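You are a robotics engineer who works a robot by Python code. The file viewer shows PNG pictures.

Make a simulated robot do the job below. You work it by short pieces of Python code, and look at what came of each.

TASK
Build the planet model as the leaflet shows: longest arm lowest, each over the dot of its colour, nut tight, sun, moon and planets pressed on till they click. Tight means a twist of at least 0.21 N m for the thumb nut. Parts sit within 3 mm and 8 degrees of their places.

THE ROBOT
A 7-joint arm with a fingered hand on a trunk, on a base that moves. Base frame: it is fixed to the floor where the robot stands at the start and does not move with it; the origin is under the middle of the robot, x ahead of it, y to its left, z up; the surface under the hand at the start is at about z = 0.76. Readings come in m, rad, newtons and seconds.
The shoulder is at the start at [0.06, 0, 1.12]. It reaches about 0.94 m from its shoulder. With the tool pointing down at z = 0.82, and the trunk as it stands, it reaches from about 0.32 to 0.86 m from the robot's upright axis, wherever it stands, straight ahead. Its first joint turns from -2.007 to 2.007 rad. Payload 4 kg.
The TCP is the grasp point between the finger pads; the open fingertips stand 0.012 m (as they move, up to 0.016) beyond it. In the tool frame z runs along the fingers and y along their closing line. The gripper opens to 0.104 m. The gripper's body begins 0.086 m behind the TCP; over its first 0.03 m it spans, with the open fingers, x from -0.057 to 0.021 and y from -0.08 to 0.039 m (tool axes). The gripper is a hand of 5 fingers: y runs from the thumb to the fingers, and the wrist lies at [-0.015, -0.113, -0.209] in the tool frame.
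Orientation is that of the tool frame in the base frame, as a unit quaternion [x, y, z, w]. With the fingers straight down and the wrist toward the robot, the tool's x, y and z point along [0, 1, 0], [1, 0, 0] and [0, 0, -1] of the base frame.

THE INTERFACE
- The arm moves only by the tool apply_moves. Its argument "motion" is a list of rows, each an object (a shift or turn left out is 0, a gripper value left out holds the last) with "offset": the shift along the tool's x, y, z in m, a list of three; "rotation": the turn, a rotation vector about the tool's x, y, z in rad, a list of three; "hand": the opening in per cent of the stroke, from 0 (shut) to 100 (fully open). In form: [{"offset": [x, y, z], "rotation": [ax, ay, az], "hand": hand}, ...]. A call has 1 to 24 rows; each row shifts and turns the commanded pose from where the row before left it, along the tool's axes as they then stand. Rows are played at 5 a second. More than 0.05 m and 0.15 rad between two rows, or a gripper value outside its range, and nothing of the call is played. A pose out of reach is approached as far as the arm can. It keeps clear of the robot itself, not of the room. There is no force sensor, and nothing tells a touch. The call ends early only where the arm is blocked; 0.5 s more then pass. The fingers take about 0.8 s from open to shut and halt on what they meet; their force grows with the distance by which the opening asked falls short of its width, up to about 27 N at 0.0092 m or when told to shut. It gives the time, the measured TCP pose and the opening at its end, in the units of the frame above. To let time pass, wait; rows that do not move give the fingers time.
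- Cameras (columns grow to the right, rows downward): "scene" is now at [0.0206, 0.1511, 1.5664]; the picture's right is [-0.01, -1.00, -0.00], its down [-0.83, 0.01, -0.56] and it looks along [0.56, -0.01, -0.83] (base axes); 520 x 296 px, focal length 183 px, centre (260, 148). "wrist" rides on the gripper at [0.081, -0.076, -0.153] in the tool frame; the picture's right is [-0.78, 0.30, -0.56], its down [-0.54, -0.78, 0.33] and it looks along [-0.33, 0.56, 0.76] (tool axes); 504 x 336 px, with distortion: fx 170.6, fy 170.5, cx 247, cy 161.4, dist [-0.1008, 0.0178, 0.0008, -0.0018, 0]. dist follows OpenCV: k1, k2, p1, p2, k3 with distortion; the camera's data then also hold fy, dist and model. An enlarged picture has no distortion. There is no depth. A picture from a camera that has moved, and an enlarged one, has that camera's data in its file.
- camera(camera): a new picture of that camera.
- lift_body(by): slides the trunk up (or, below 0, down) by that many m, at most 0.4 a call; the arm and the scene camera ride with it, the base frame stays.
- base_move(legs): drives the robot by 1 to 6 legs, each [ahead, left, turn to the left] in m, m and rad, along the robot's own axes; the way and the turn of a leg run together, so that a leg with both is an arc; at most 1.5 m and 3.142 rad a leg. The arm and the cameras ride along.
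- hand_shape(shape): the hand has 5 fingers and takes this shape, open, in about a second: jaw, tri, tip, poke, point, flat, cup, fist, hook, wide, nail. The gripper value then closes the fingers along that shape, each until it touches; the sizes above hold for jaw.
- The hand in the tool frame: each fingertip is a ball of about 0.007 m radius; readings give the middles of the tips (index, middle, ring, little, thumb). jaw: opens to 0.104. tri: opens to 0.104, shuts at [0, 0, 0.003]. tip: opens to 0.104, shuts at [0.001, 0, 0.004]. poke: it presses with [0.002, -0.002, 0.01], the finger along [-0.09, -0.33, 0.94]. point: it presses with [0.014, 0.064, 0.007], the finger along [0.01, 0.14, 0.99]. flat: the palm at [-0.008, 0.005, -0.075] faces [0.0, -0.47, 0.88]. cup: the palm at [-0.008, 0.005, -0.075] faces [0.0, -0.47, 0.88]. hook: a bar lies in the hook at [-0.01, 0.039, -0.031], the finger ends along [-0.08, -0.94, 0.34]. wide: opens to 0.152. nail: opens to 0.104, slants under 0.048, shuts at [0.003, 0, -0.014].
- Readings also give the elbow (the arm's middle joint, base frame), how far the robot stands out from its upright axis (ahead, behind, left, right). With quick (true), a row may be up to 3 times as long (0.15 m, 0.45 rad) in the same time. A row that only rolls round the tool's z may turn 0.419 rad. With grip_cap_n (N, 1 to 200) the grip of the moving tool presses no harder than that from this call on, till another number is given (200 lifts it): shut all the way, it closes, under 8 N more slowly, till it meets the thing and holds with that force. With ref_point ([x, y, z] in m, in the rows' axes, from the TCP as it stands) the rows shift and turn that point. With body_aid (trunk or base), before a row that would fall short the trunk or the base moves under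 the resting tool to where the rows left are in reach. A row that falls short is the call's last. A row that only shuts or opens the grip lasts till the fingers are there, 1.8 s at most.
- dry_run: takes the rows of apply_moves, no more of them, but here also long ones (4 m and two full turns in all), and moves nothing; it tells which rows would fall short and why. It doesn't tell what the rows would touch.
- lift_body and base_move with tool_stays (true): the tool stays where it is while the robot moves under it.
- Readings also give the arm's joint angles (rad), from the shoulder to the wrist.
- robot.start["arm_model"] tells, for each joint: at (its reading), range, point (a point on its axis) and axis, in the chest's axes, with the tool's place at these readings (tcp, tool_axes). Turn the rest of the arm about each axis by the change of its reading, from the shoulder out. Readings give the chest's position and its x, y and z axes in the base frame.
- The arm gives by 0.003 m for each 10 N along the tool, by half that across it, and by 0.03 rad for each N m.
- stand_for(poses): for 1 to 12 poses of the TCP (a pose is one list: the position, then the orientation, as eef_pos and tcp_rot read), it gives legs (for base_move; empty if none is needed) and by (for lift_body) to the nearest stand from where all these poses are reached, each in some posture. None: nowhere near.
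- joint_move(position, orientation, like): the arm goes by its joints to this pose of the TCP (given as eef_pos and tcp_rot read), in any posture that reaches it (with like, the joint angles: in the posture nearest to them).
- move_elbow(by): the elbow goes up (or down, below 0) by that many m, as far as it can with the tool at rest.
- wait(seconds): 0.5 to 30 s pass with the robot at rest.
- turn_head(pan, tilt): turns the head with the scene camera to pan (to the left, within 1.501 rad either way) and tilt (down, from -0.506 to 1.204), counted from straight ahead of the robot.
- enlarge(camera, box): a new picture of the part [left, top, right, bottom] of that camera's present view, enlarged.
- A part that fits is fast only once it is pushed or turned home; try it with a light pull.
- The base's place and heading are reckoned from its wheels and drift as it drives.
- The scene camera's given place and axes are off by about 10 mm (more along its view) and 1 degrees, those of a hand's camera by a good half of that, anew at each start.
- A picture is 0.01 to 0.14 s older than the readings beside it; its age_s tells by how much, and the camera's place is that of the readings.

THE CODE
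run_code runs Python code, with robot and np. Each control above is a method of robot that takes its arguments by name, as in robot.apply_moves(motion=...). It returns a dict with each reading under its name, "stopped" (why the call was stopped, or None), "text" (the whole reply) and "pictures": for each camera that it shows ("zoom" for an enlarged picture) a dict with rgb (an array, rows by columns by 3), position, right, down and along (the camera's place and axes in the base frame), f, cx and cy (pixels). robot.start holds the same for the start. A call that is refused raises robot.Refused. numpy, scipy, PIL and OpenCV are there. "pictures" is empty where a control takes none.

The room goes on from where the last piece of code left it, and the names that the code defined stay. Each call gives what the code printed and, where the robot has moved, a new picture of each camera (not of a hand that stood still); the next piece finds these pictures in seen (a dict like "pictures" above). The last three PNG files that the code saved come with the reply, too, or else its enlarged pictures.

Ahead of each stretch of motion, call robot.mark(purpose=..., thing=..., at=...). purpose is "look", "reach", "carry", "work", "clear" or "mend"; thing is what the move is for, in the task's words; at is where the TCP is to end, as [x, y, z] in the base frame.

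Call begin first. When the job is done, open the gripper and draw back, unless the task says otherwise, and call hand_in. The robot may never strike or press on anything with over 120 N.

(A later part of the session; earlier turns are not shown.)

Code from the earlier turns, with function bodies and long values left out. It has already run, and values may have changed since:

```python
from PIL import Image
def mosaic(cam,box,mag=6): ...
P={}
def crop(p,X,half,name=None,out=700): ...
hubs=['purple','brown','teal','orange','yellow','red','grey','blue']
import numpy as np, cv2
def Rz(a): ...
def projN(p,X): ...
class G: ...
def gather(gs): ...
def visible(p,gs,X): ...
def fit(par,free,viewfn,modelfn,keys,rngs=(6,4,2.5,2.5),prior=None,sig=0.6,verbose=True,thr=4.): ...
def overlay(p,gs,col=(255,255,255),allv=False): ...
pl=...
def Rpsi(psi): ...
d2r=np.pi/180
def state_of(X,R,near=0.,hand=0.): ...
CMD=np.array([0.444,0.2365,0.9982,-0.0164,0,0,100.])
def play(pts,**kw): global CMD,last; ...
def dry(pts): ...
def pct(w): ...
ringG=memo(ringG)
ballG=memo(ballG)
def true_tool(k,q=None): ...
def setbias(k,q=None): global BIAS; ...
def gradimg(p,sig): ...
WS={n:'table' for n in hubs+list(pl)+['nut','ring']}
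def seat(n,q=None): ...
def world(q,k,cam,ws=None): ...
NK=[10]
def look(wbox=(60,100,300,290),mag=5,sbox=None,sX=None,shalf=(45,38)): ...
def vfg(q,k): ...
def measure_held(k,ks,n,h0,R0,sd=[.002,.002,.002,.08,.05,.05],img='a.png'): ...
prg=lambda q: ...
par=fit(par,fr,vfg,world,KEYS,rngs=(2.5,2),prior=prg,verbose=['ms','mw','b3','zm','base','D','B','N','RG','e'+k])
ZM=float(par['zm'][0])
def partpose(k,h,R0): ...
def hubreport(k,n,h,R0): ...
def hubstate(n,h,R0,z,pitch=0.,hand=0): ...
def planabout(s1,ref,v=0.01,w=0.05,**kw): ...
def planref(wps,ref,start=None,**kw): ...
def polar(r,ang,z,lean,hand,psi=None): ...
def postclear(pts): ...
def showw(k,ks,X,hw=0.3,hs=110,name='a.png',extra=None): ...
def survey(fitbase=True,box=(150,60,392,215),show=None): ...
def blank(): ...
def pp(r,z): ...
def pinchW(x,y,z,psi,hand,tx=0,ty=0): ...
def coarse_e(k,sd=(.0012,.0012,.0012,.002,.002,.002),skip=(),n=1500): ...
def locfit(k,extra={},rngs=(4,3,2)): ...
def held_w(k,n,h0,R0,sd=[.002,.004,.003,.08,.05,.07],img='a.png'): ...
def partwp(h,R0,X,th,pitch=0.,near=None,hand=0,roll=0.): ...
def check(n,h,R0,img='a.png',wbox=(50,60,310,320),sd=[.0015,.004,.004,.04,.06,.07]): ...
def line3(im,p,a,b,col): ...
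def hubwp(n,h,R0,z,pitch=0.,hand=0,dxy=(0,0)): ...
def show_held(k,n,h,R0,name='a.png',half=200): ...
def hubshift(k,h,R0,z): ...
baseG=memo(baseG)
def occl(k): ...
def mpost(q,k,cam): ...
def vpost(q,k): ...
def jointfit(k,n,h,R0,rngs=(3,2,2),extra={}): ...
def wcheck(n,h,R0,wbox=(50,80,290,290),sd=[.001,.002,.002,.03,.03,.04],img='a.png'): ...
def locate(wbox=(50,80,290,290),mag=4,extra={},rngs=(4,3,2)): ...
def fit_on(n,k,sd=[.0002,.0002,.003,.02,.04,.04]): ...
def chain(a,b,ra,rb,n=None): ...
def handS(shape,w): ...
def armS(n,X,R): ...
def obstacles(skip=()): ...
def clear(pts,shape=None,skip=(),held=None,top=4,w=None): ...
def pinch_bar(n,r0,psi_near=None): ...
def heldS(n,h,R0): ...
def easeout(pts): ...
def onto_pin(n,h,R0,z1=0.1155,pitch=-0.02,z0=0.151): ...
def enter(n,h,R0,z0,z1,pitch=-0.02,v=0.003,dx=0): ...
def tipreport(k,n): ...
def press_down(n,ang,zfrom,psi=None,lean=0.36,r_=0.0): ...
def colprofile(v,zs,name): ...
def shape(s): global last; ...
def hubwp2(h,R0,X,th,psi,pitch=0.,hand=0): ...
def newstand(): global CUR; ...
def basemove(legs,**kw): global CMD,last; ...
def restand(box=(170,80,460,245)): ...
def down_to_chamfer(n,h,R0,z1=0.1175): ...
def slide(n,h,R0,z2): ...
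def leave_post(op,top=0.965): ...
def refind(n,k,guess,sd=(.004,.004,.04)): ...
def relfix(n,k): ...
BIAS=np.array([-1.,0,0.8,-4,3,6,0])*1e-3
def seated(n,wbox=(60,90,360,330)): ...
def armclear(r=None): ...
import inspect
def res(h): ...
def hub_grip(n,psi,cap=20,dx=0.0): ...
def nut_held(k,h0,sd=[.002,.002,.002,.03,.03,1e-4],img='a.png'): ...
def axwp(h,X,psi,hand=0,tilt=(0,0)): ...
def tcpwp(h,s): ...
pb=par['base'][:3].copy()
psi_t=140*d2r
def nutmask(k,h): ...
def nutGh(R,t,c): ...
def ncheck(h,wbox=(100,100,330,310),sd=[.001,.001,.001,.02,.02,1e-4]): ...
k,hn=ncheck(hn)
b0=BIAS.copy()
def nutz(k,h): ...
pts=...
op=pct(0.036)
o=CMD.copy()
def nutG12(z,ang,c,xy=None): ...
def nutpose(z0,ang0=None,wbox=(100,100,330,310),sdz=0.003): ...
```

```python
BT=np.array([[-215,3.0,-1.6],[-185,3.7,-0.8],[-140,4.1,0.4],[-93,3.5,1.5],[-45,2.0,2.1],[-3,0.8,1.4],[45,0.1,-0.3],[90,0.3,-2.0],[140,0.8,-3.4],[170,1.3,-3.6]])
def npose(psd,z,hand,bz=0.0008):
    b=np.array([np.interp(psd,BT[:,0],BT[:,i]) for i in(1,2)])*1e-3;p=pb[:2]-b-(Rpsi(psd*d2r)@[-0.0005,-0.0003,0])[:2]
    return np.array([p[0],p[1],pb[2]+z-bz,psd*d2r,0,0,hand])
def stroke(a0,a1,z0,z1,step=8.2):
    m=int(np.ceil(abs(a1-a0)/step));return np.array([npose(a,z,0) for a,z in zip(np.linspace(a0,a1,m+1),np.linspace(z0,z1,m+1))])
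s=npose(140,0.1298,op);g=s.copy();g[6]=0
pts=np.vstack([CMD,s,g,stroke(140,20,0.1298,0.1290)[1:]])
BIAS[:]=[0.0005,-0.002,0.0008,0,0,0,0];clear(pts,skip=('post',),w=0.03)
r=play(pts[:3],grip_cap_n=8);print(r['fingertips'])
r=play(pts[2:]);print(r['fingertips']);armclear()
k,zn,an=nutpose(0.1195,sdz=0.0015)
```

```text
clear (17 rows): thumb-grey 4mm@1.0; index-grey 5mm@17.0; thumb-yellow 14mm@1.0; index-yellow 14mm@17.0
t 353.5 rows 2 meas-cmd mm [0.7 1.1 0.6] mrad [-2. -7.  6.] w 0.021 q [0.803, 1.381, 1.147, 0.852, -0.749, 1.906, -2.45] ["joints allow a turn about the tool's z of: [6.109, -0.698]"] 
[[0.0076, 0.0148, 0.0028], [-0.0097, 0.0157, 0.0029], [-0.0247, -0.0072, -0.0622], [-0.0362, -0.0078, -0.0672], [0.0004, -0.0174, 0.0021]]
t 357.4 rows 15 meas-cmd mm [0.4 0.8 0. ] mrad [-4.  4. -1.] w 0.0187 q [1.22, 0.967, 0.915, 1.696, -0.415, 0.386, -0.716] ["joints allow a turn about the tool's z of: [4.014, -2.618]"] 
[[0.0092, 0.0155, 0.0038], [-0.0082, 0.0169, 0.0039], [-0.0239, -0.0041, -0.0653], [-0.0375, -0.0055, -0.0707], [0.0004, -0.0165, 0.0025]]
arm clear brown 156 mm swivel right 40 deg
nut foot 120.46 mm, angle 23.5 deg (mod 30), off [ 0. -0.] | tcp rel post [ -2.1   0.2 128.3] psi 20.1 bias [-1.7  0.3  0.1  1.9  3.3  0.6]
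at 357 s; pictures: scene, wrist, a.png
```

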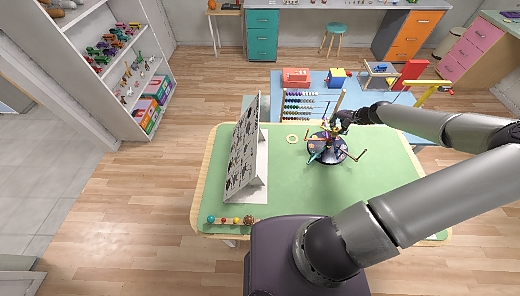

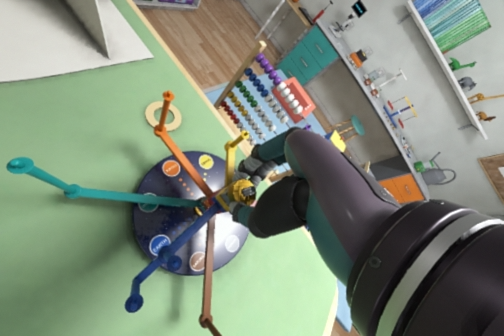

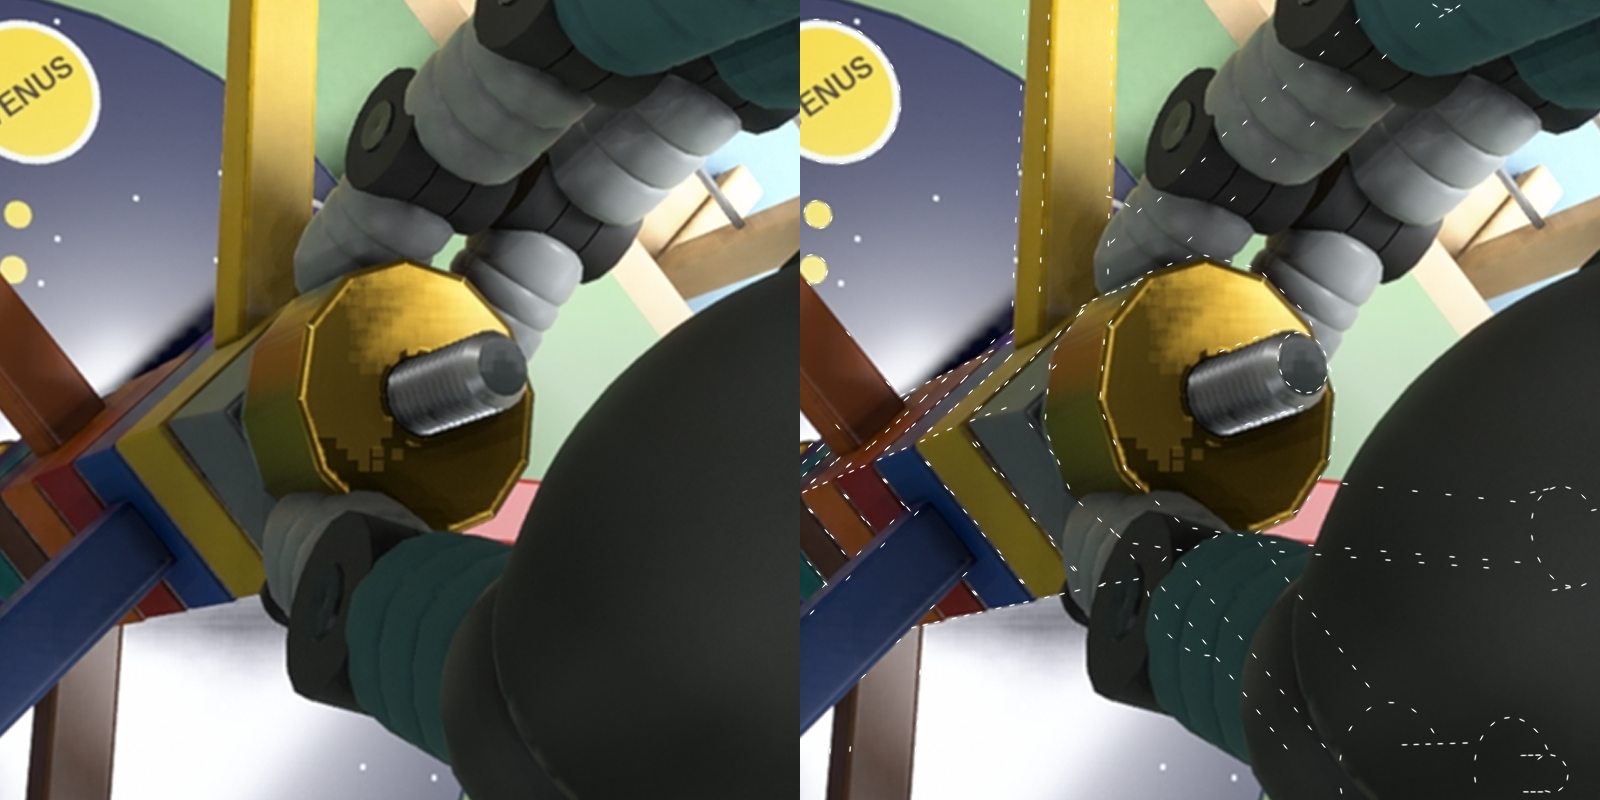

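```python
BT[5:7]=[[-3,0.0,1.2],[45,-0.8,-0.4]]
pts=np.vstack([CMD,stroke(20,-200,0.1290,0.1275)[1:]])
r=play(pts);print(r['fingertips']);armclear()
k,zn,an=nutpose(0.1195,sdz=0.0015)
```

```text
t 360.7 rows 14 meas-cmd mm [-0.7  0.5  0.4] mrad [-3. -6.  6.] w 0.0144 q [-0.524, 1.148, -1.122, 1.614, 0.478, 0.745, 1.133] ["joints allow a turn about the tool's z of: [2.094, -4.712]"] 
t 364.2 rows 13 meas-cmd mm [ 1.5  3.9 -0.8] mrad [1. 3. 7.] w 0.0117 q [-0.026, 1.381, -1.126, 0.855, 0.867, 1.977, 2.709] ["joints allow a turn about the tool's z of: [0.349, -6.283]"] 
[[0.0095, 0.0116, 0.0044], [-0.0087, 0.0094, 0.0021], [-0.0239, -0.0041, -0.0653], [-0.0375, -0.0055, -0.0707], [-0.0054, -0.012, 0.0016]]
arm clear leaflet 132 mm swivel right -62 deg
nut foot 120.25 mm, angle 0.1 deg (mod 30), off [-0.2 -0.1] | tcp rel post [ -0.9   6.6 126.8] psi -199.9 bias [2.9 5.8 0.1 1.6 5.9 2.4]
at 364 s; pictures: scene, wrist, a.png
```

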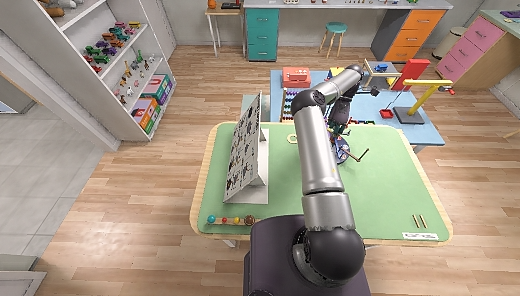

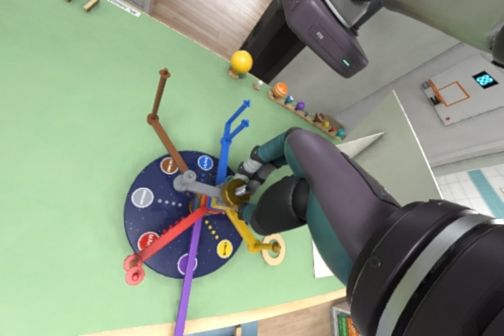

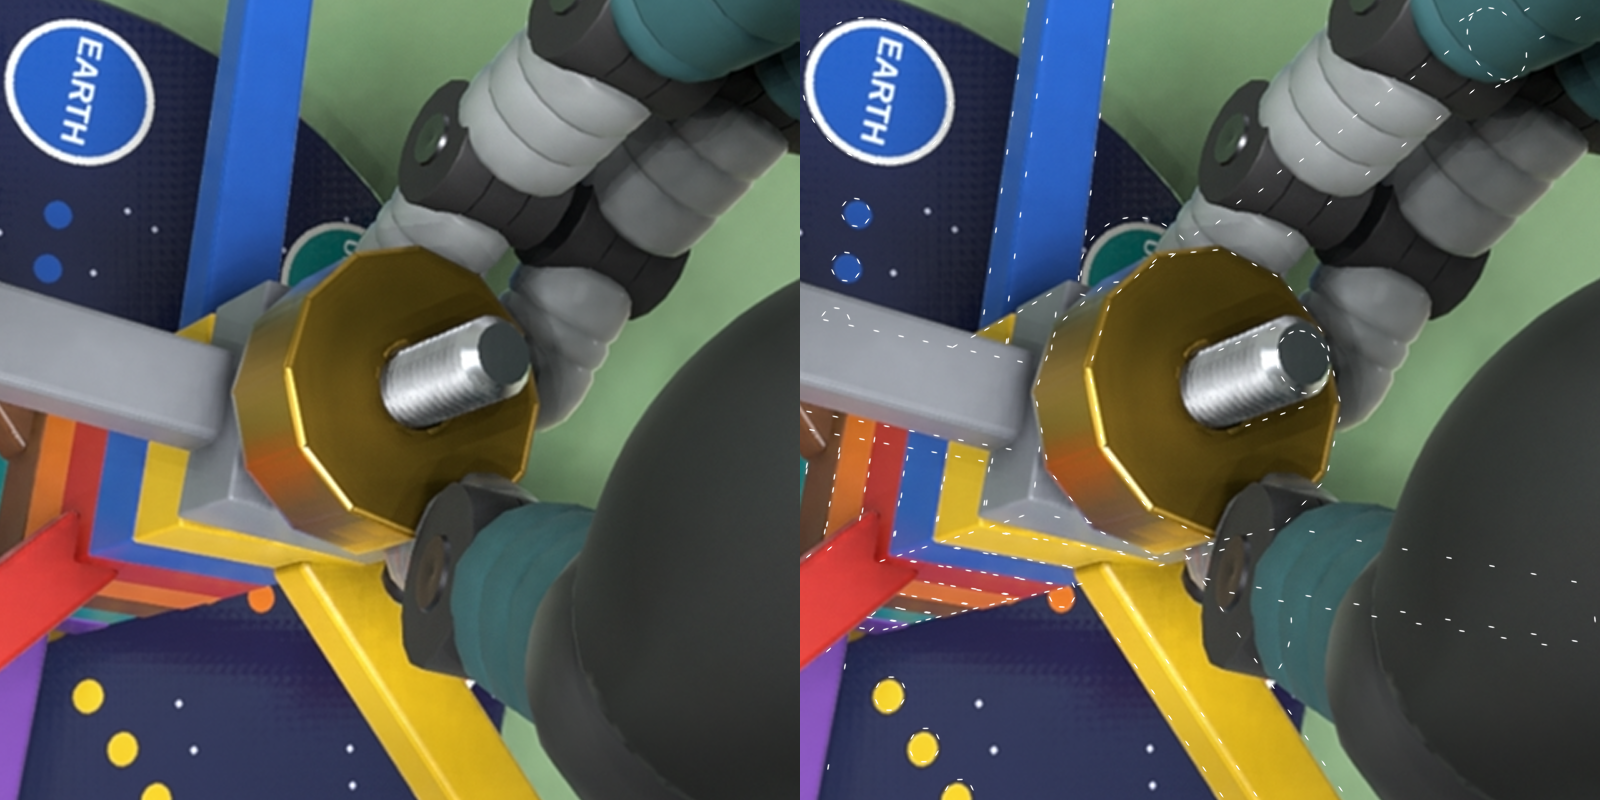

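```python
k,_=look(wbox=(20,30,350,330),mag=4)
P[k]['mask2']=np.zeros(P[k]['rgb'].shape[:2],bool)
locfit(k);e0=par['e'+k].copy()
q=fit(par,{'e'+k:0.01,'base':[.01,.01,0,.05,0,0]},vfg,lambda q,kk,c:[baseG(q['base'],q['B'],c),ringG(np.r_[q['ring'][:2],ZM,0,0,0],q['RG'],c)]+[ballG(q[n_],c) for n_ in pl],[k],rngs=(8,5,3,2),verbose=False,thr=3)
print('e',e0*1e3,q['e'+k]*1e3,'base moved',(q['base']-par['base'])*1e3)
v=vfg(par,k);Image.fromarray(overlay(v,world(par,k,v['position']))).save('a.png')
m2=mosaic('scene',(300,105,370,175),6);Image.fromarray(m2['rgb']).resize((1040,int(1040*m2['rgb'].shape[0]/m2['rgb'].shape[1])),Image.BICUBIC).save('b.png')
```

```text
e [ 3.3665  0.5513 -1.3596 -2.3453 -2.1957 -8.1452] [-0.2711  1.2363 -3.2824 -0.5369  0.2379 -1.2486] base moved [  0.5555  -3.8795   0.     -15.9294   0.       0.    ]
at 364 s; pictures: a.png, b.png
```

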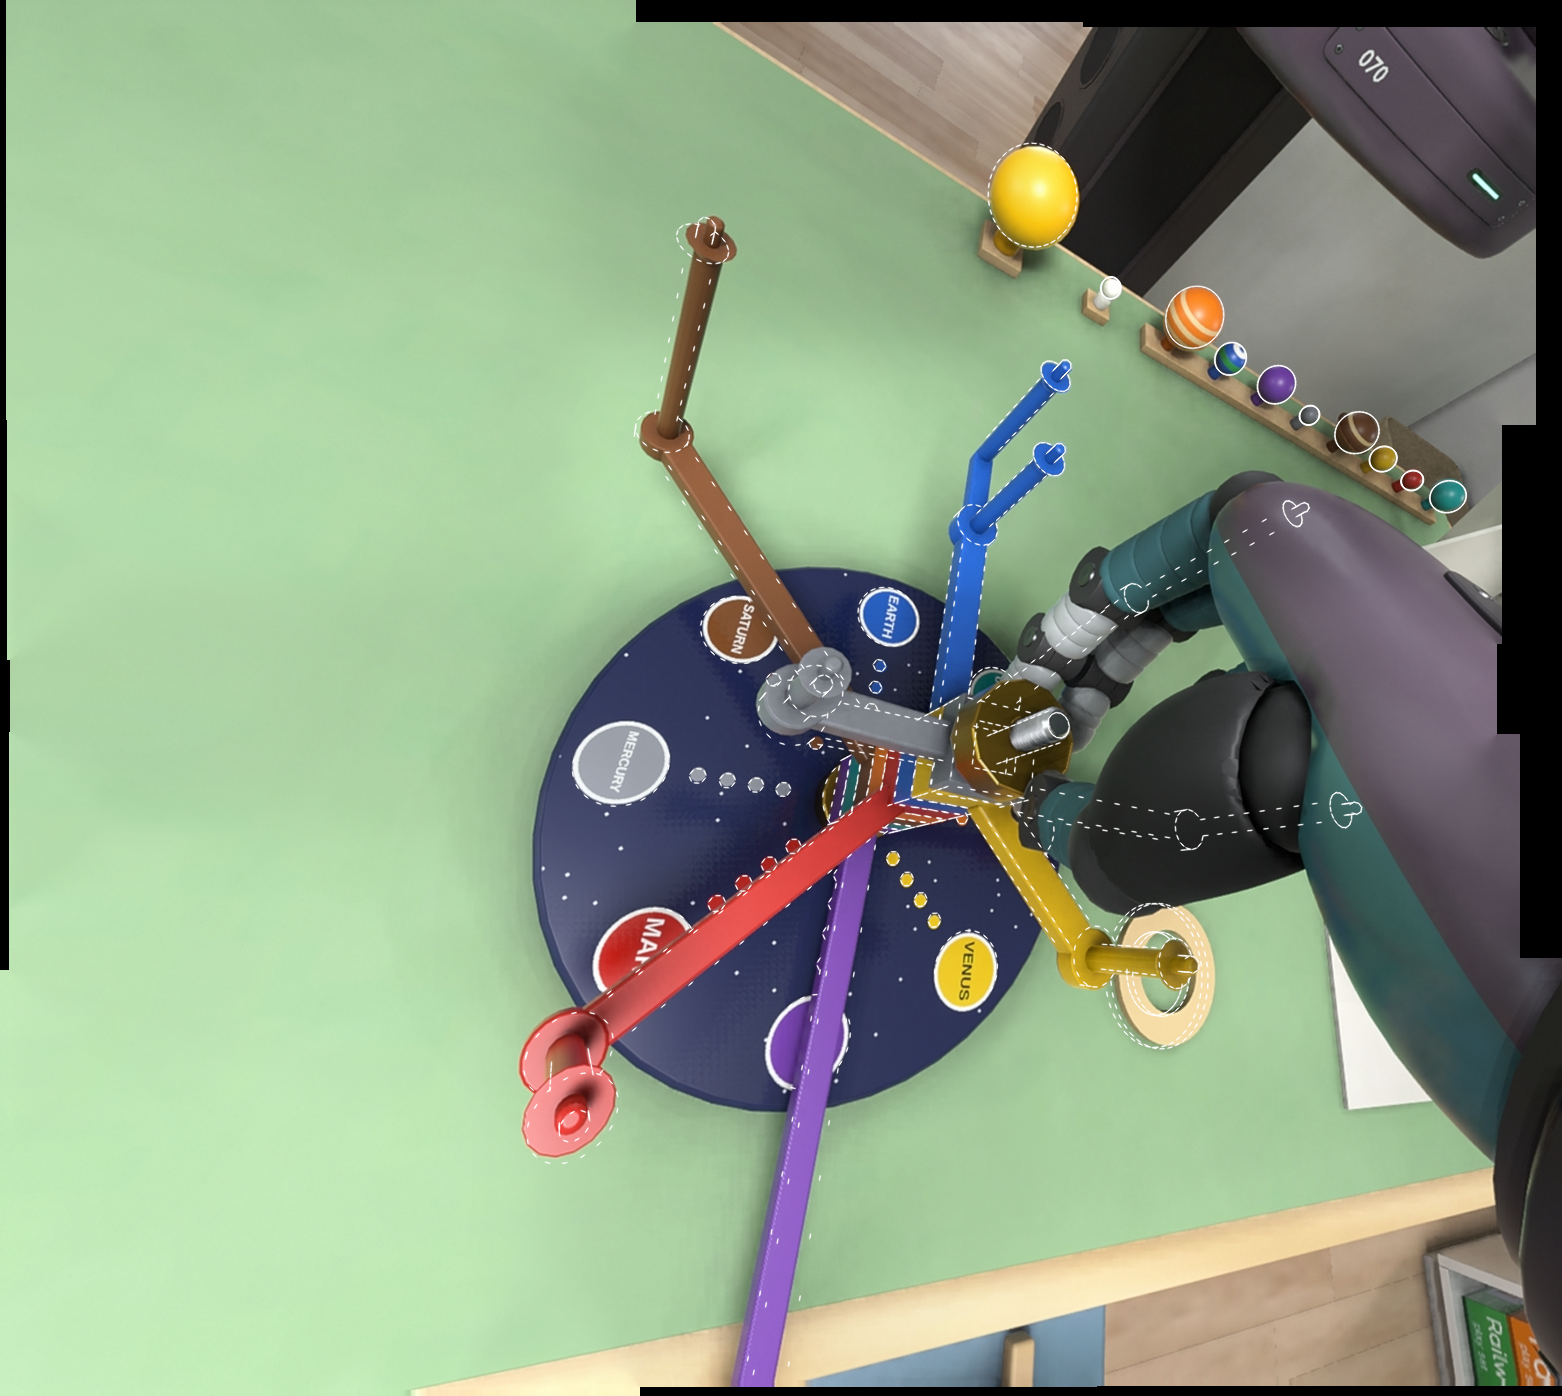

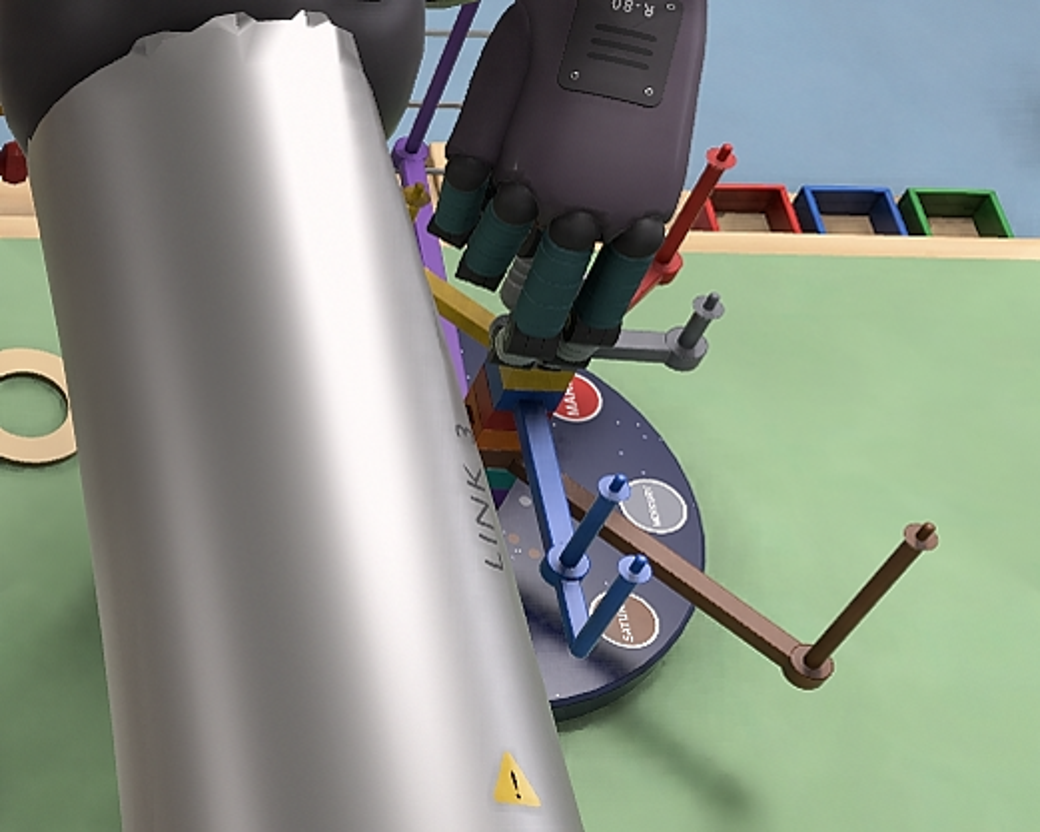

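```python
o=CMD.copy();o[6]=pct(0.040);r=play(np.vstack([CMD,o]));print(r['fingertips'])
def rebase(wbox=(20,30,350,330),mag=4,arms=True):
    global pb
    k,_=look(wbox=wbox,mag=mag)
    par['e'+k]=coarse_e(k,sd=(.002,.002,.002,.003,.003,.003))
    md=lambda q,kk,c:[baseG(q['base'],q['B'],c)]+([ringG(np.r_[q['ring'][:2],ZM,0,0,0],q['RG'],c)] if WS['ring']=='table' else [])+[ballG(q[n_],c) for n_ in pl if WS[n_]=='table']
    pr=lambda q:q['e'+k]/np.array([.002]*3+[.002]*3)
    q=fit(par,{'e'+k:0.01,'base':[.01,.01,0,.05,0,0]},vfg,md,[k],rngs=(8,5,3,2),verbose=False,thr=3,prior=pr)
    print('e',q['e'+k]*1e3,'base moved',((q['base']-par['base'])*1e3)[[0,1,3]]);par.update(q);pb=par['base'][:3].copy();setbias(k)
    if arms:
        for n_ in hubs: fit_on(n_,k,sd=[.0002,.0002,.0005,.04,.02,.02])
    return k
base0=par['base'].copy()
k=rebase()
k,zn,an=nutpose(0.1195,sdz=0.0015)
```

```text
t 365.5 rows 1 meas-cmd mm [ 1.   0.3 -1.7] mrad [-6.  5. 11.] w 0.0414 q [-0.023, 1.381, -1.126, 0.855, 0.866, 1.976, 2.709] ["joints allow a turn about the tool's z of: [0.349, -6.283]"] 
[[0.0091, 0.0269, 0.0045], [-0.0089, 0.0272, 0.0046], [-0.0251, -0.0074, -0.0561], [-0.036, -0.0089, -0.0629], [0.0004, -0.0295, 0.0032]]
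e [-0.0866  2.9906 -2.2824 -1.1344 -0.1633  0.5159] base moved [  0.4003  -4.0238 -16.3704]
BIAS mm [ 2.9  0.4 -1.6] mrad [-6.   4.8  9.3]
purple off seat mm [0.  0.  0.3] yaw,roll,pitch mrad [-16.  -3.  -9.]
brown off seat mm [ 0.3  0.  -0.1] yaw,roll,pitch mrad [ 3. 22. 18.]
teal off seat mm [-0.  -0.1 -0.4] yaw,roll,pitch mrad [ -2. -10.  -1.]
orange off seat mm [-0.1  0.1  0.3] yaw,roll,pitch mrad [-24. -10.   5.]
yellow off seat mm [-0.1  0.1  0.3] yaw,roll,pitch mrad [ -2. -17.   1.]
red off seat mm [0.2 0.1 0.2] yaw,roll,pitch mrad [ -0.  16. -21.]
grey off seat mm [-0.2 -0.   1.1] yaw,roll,pitch mrad [ 6. 23. 78.]
blue off seat mm [ 0.5 -0.   0. ] yaw,roll,pitch mrad [ 2.  4. 47.]
nut foot 119.61 mm, angle 0.2 deg (mod 30), off [-0.  -0.2] | tcp rel post [ -1.3   5.3 125. ] psi -200.3 bias [ 2.9  0.5 -1.7 -6.   4.7  9.3]
at 366 s; pictures: scene, wrist, a.png
```

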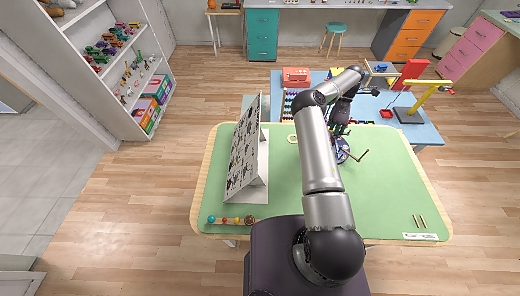

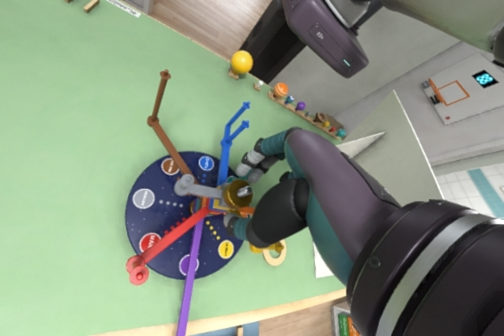

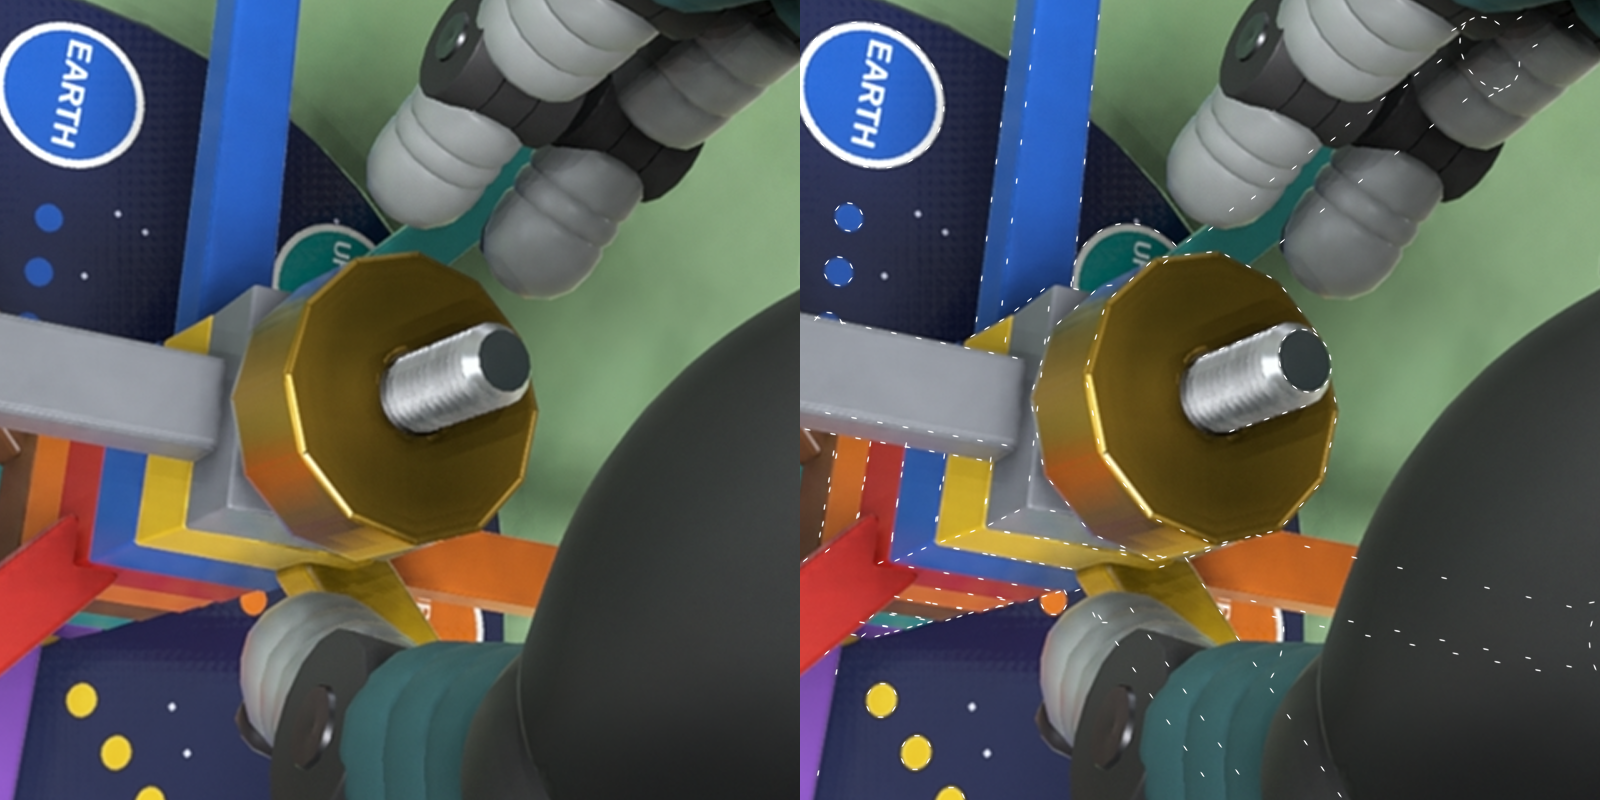

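```python
BT=np.array([[-215,2.9,0.6,-1.4],[-185,3.0,0.8,-1.0],[-140,3.2,1.4,0],[-93,2.6,1.8,0.6],[-45,1.4,2.0,0.7],[-3,-0.4,1.0,0.5],[45,-1.2,-0.6,0.2],[90,-0.2,-2.2,0.2],[140,0.7,-3.8,0.4],[170,1.3,-3.8,0.4]])
def npose(psd,z,hand):
    b=np.array([np.interp(psd,BT[:,0],BT[:,i]) for i in(1,2,3)])*1e-3;p=pb+[0,0,z]-b
    return np.array([p[0],p[1],p[2],psd*d2r,0,0,hand])
def rewind(a1,z,op=pct(0.040)):
    s=npose(a1,z,op);u=CMD.copy();u[:2]=pb[:2]-[0.001,0.0];u[2]=pb[2]+0.147;u[6]=op
    m=int(np.ceil(abs(s[3]-u[3])/0.38));R_=np.tile(u,(m+1,1));R_[:,3]=np.linspace(u[3],s[3]-0.1,m+1)
    mid=(R_[-1]+s)/2;mid[:2]=s[:2]
    return np.vstack([CMD,R_,mid,s])
pts=rewind(130,0.1315);BIAS[:]=[0.001,0,0,0,0,0,0];clear(pts,top=5);r=dry(pts);assert 'every row' in r['text']
robot.mark(purpose='work',thing='thumb nut',at=[float(pb[0]),float(pb[1]),float(pb[2]+0.131)])
play(pts);armclear()
k,zn,an=nutpose(0.1195,sdz=0.001)
```

```text
clear (19 rows): thumb-grey 3mm@0.0; thumb-post 11mm@0.0; index-grey 12mm@19.0; thumb-yellow 12mm@0.0; index-post 17mm@2.3
dry: every row is in reach
fingertips at the last pose, as now bent (base frame): [[0.66, 0.038, 0.91], [0.674, 0.05, 0.91], [0.708, 0.034, 0.97], [0.717, 0.04, 0.977], [0.702, 0.001, 0.911]]
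t 370.3 rows 19 meas-cmd mm [ 0.1 -0.5 -1.1] mrad [-4.  2.  7.] w 0.0412 q [0.77, 1.269, 0.84, 0.855, -0.415, 1.78, -2.433] ["joints allow a turn about the tool's z of: [5.934, -0.698]"] 
arm clear red 153 mm swivel right 46 deg
nut foot 119.80 mm, angle 1.2 deg (mod 30), off [ 0.  -0.4] | tcp rel post [  1.5   1.9 130.3] psi 129.5 bias [ 2.  -1.5 -0.9 -8.3  3.6  6.6]
at 370 s; pictures: scene, wrist, a.png
```

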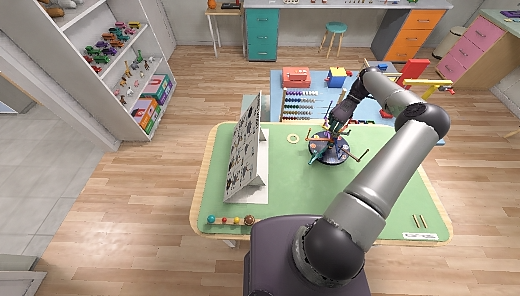

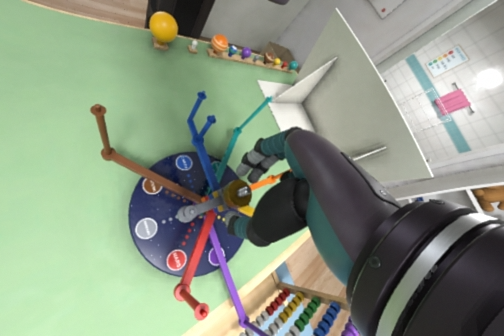

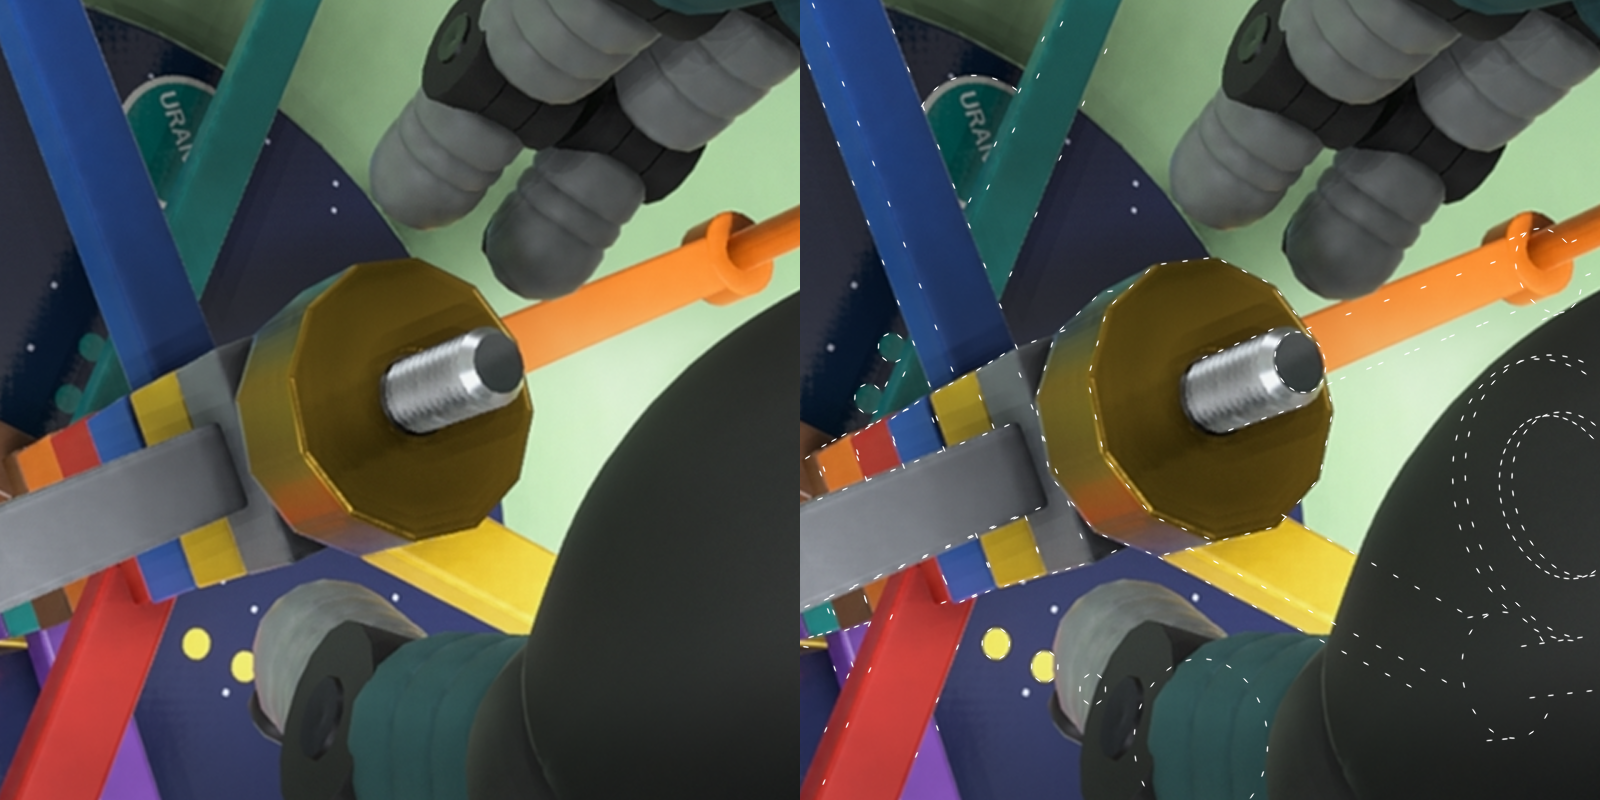

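```python
BT[-3:,1:]=[[0.2,-1.6,-0.1],[1.5,-2.3,-0.4],[1.7,-2.4,-0.4]]
s=npose(130,0.1312,CMD[6]);g=s.copy();g[6]=0
r=play(np.vstack([CMD,s,g]),grip_cap_n=7);print(r['fingertips'])
k,zn,an=nutpose(0.1195,sdz=0.001)
r=play(stroke(130,90,0.1312,0.131));print(r['fingertips'])
k,zn,an=nutpose(0.1195,sdz=0.001)
```

```text
t 372.0 rows 2 meas-cmd mm [-1.2 -1.4 -1.8] mrad [-7.  4.  8.] w 0.0212 q [0.771, 1.267, 0.838, 0.857, -0.415, 1.78, -2.435] ["joints allow a turn about the tool's z of: [5.934, -0.698]"] 
[[0.0095, 0.0166, 0.0048], [-0.0082, 0.0148, 0.0039], [-0.025, -0.0071, -0.0597], [-0.0345, -0.0073, -0.066], [0.0007, -0.0208, 0.0029]]
nut foot 119.70 mm, angle 26.8 deg (mod 30), off [-0.  -0.1] | tcp rel post [  0.4   0.8 130.3] psi 129.5 bias [ 1.6 -1.4 -1.3 -8.7  3.6  8.8]
t 374.5 rows 5 meas-cmd mm [-1.3 -0.3 -1. ] mrad [-2.  0.  8.] w 0.0155 q [0.972, 1.18, 0.853, 1.108, -0.199, 1.368, -1.93] ["joints allow a turn about the tool's z of: [5.236, -1.396]"] 
[[0.0083, 0.0129, 0.0036], [-0.0085, 0.0106, 0.0038], [-0.0248, -0.0039, -0.0654], [-0.0364, -0.0056, -0.0708], [-0.0003, -0.0188, 0.0029]]
nut foot 119.37 mm, angle 4.0 deg (mod 30), off [-0.1 -0.1] | tcp rel post [  0.7   1.3 130.3] psi 90.0 bias [ 0.9 -0.3 -0.8 -0.6  2.3  5. ]
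at 380 s; pictures: scene, wrist, a.png
```

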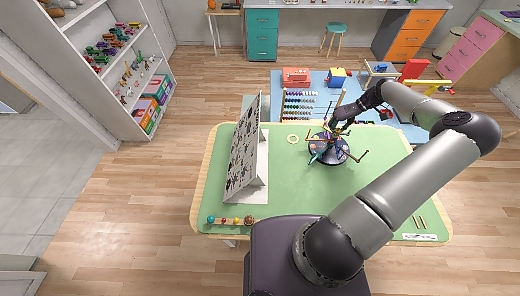

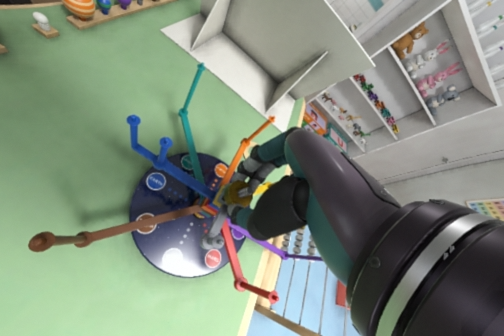

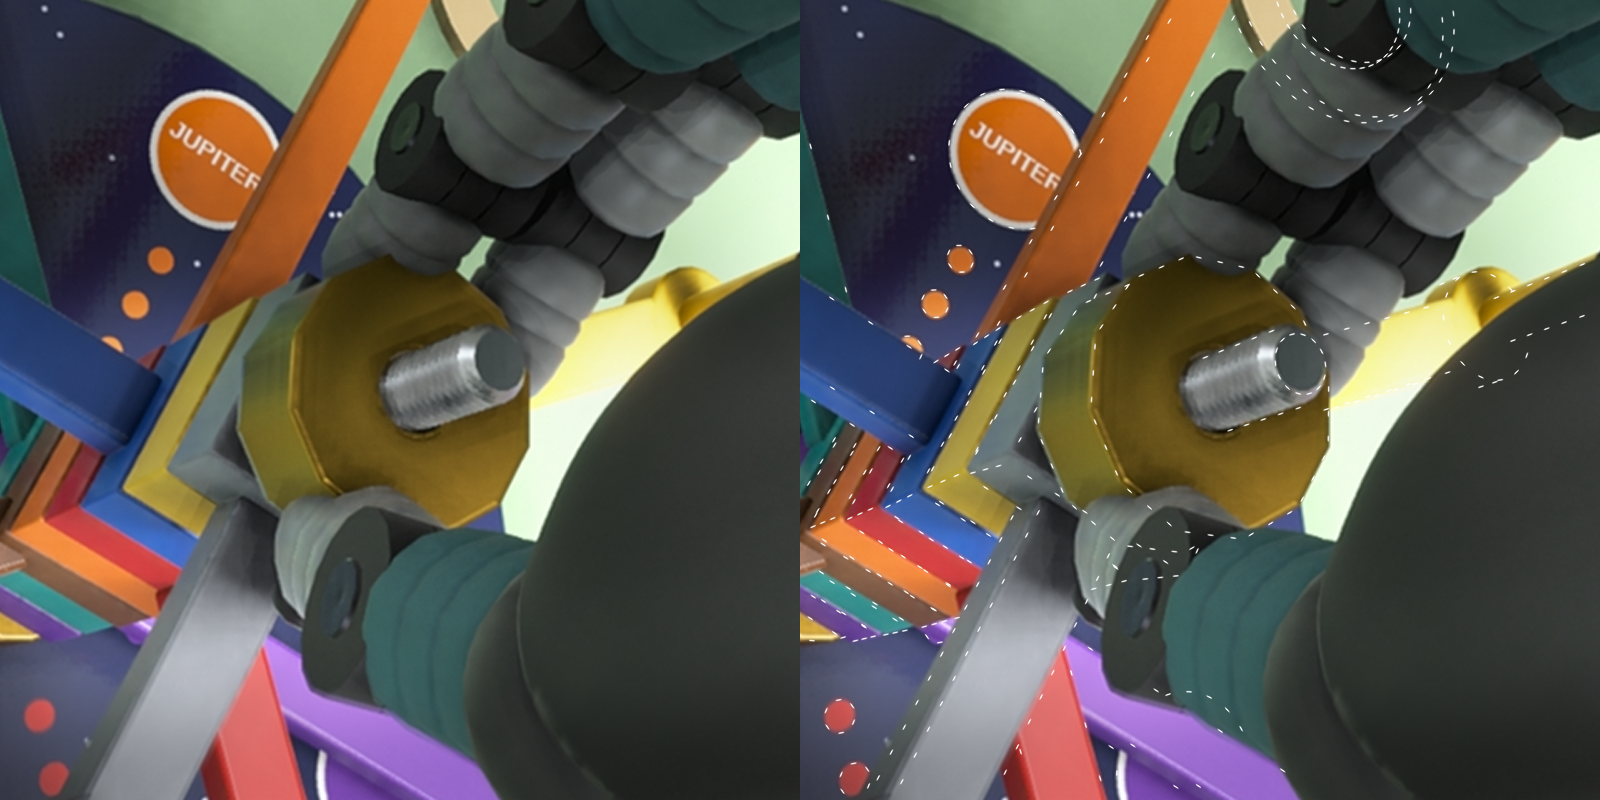

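```python
r=play(stroke(90,-60,0.131,0.1307));print(r['fingertips'])
k,zn,an=nutpose(0.119,sdz=0.001)
import shutil;shutil.copy('a.png','b.png')
```

```text
t 387.2 rows 19 meas-cmd mm [-3.2  0.3 -4.2] mrad [-2.  0. -0.] w 0.0128 q [-0.417, 0.927, -0.948, 1.824, 0.822, 0.281, 0.173] ["joints allow a turn about the tool's z of: [2.618, -4.014]"] 
[[0.01, 0.0118, 0.004], [-0.0077, 0.008, 0.0035], [-0.0248, -0.0039, -0.0654], [-0.0375, -0.0058, -0.0717], [-0.0012, -0.0182, 0.0032]]
nut foot 117.74 mm, angle 15.6 deg (mod 30), off [0.1 0.1] | tcp rel post [ -2.4  -2.  129.1] psi -59.9 bias [ -0.6  -0.   -1.    1.6 -11.7   4.8]
at 390 s; pictures: scene, wrist, a.png, b.png
```

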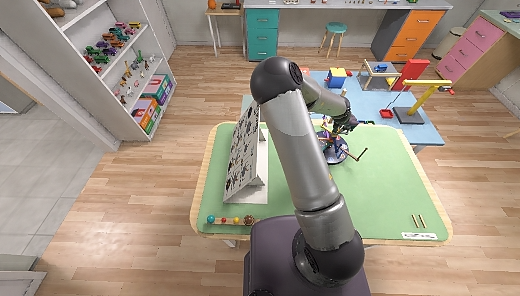

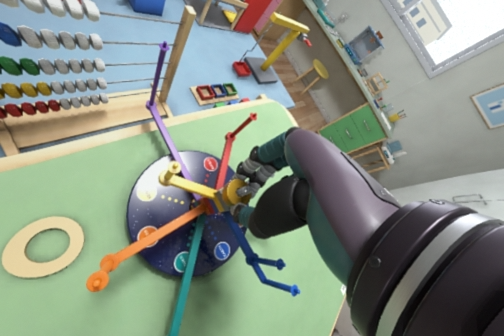

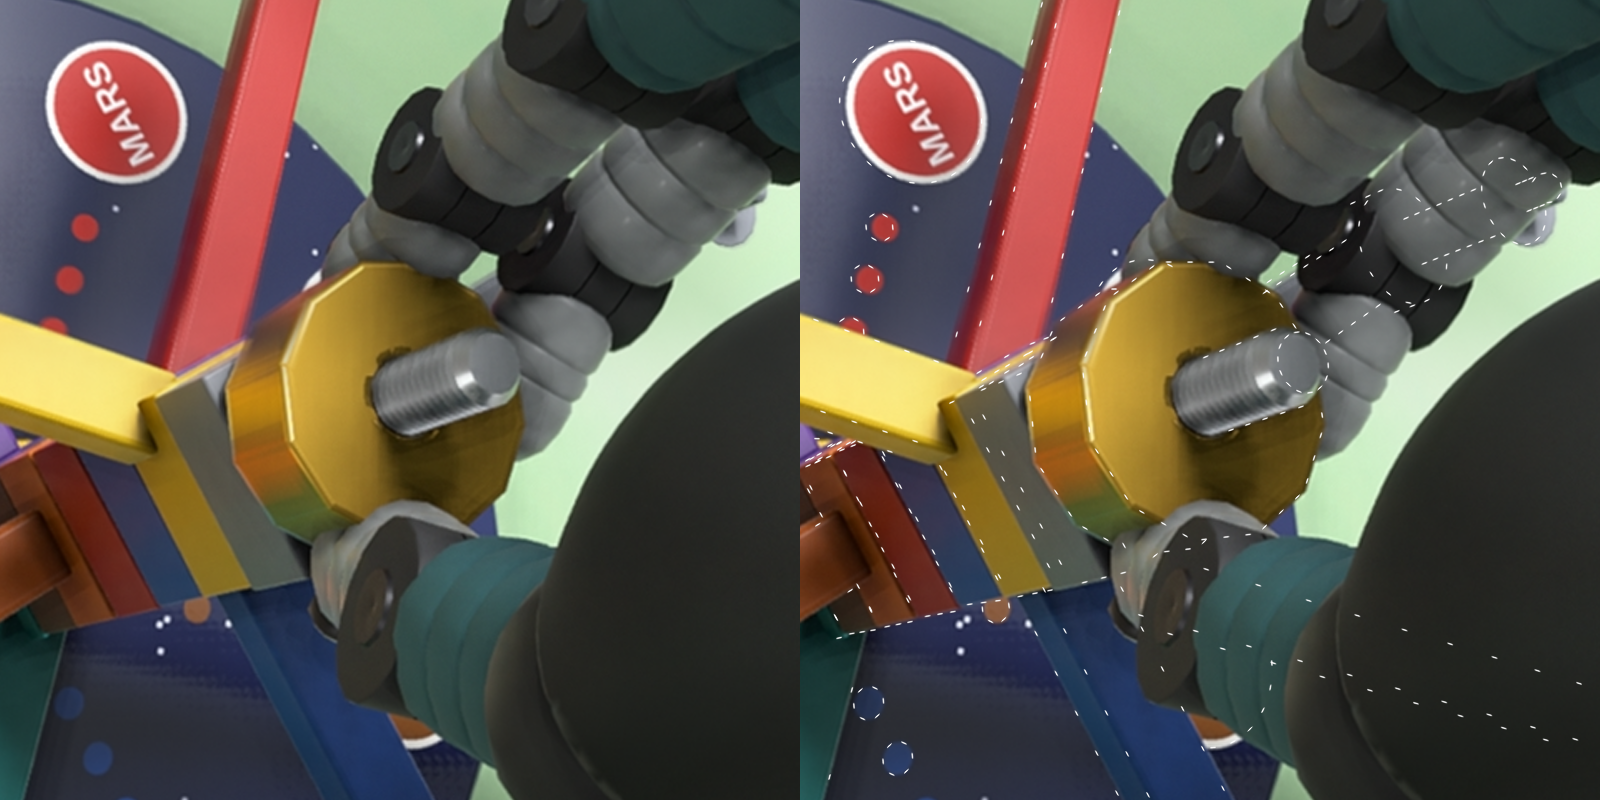

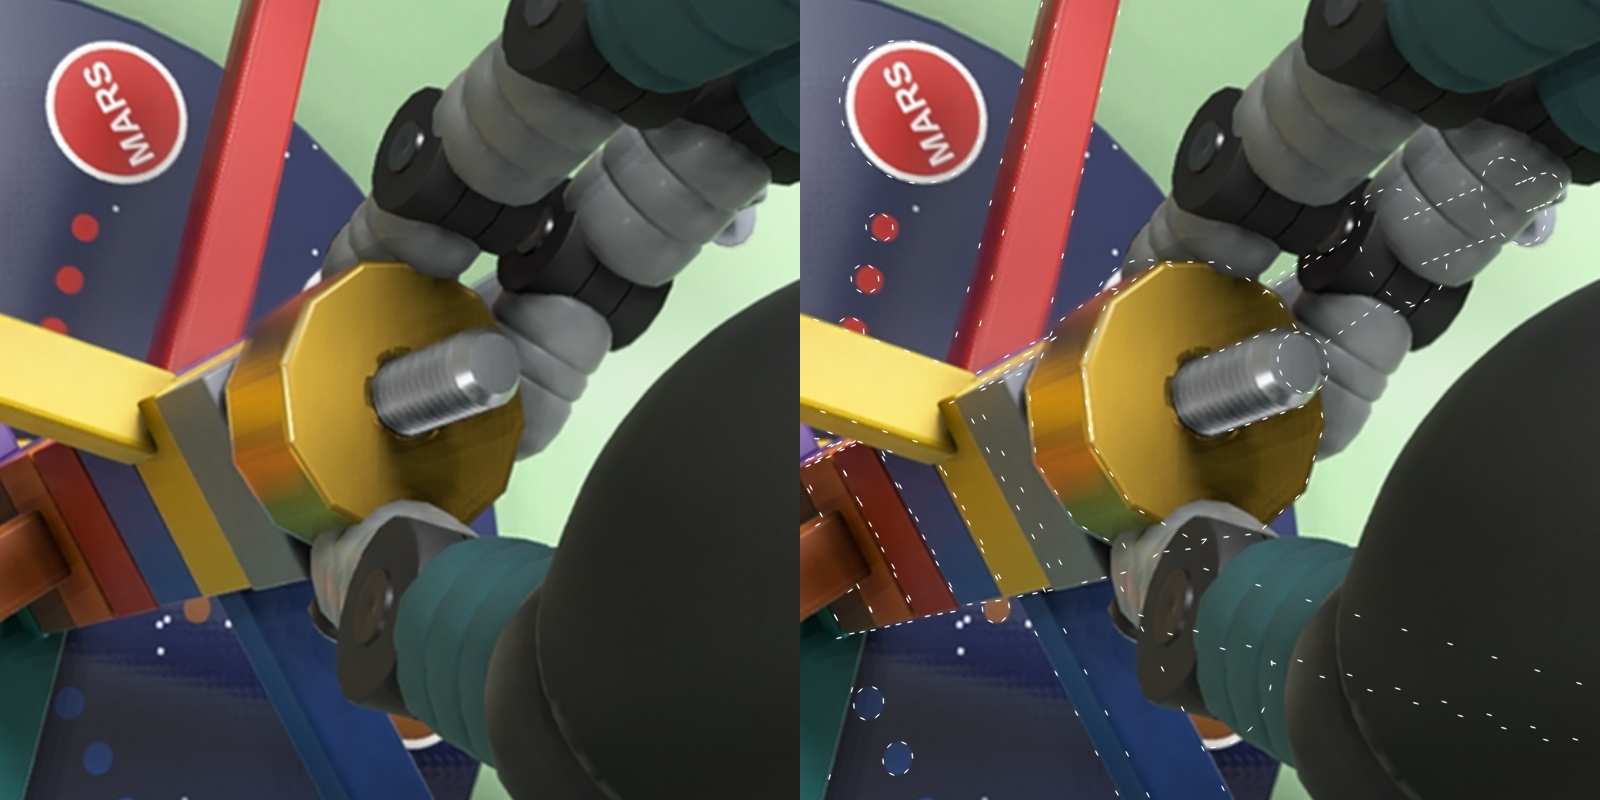

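```python
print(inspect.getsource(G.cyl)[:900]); print(par['B'])
def pinnut(p,c):
    # p: x,y,z of pin top, protrusion, nut angle
    g=G(Rz(p[4]),np.array([p[0],p[1],p[2]]),c);Rn,H_=par['N12'];a=np.arange(12)*np.pi/6;V=np.c_[Rn*np.cos(a),Rn*np.sin(a),np.full(12,-p[3])]
    for i in range(12):
        g.seg(V[i],V[(i+1)%12],3,0.8,0.15,tag='top');g.seg(V[i]-[0,0,H_],V[(i+1)%12]-[0,0,H_],3,0.5,0.15,tag='bot')
    g.cyl([0,0],Rn*0.955,-p[3]-H_,-p[3],0)
    g.circ([0,0,0],0.0028,20,1.5,tag='pt');g.cyl([0,0],0.004,-p[3],-0.0012,5,1.0,m=0.2)
    return g
def protr(k,zf,ang,img=None):
    v=vfg(par,k);p0=np.r_[pb[:2],pb[2]+0.1472,0.1472-zf-0.012,ang]
    q=fit(dict(par,pn=p0),{'pn':[.0005,.0005,.0005,.001,.05]},vfg,lambda q,kk,c:[pinnut(q['pn'],c)],[k],rngs=(8,5,3,2),verbose=False,thr=2.5)
    p=q['pn'];print(k,'foot by pin %.2f'%((0.1472-p[3]-0.012)*1e3),'ang %.1f'%(np.degrees(p[4])%30),'pin off',np.round((p-p0)[:3]*1e3,1))
    if img: qq=crop(v,p[:3]-[0,0,.015],200,out=800);Image.fromarray(overlay(qq,[pinnut(p,qq['position'])])).save(img)
    return p
print(k,NK)
protr(k,zn,an,'a.png')
```

```text
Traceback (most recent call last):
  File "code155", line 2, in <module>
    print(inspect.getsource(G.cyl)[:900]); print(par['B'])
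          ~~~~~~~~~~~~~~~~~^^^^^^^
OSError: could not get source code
at 390 s; pictures: none, as the robot has not moved
```

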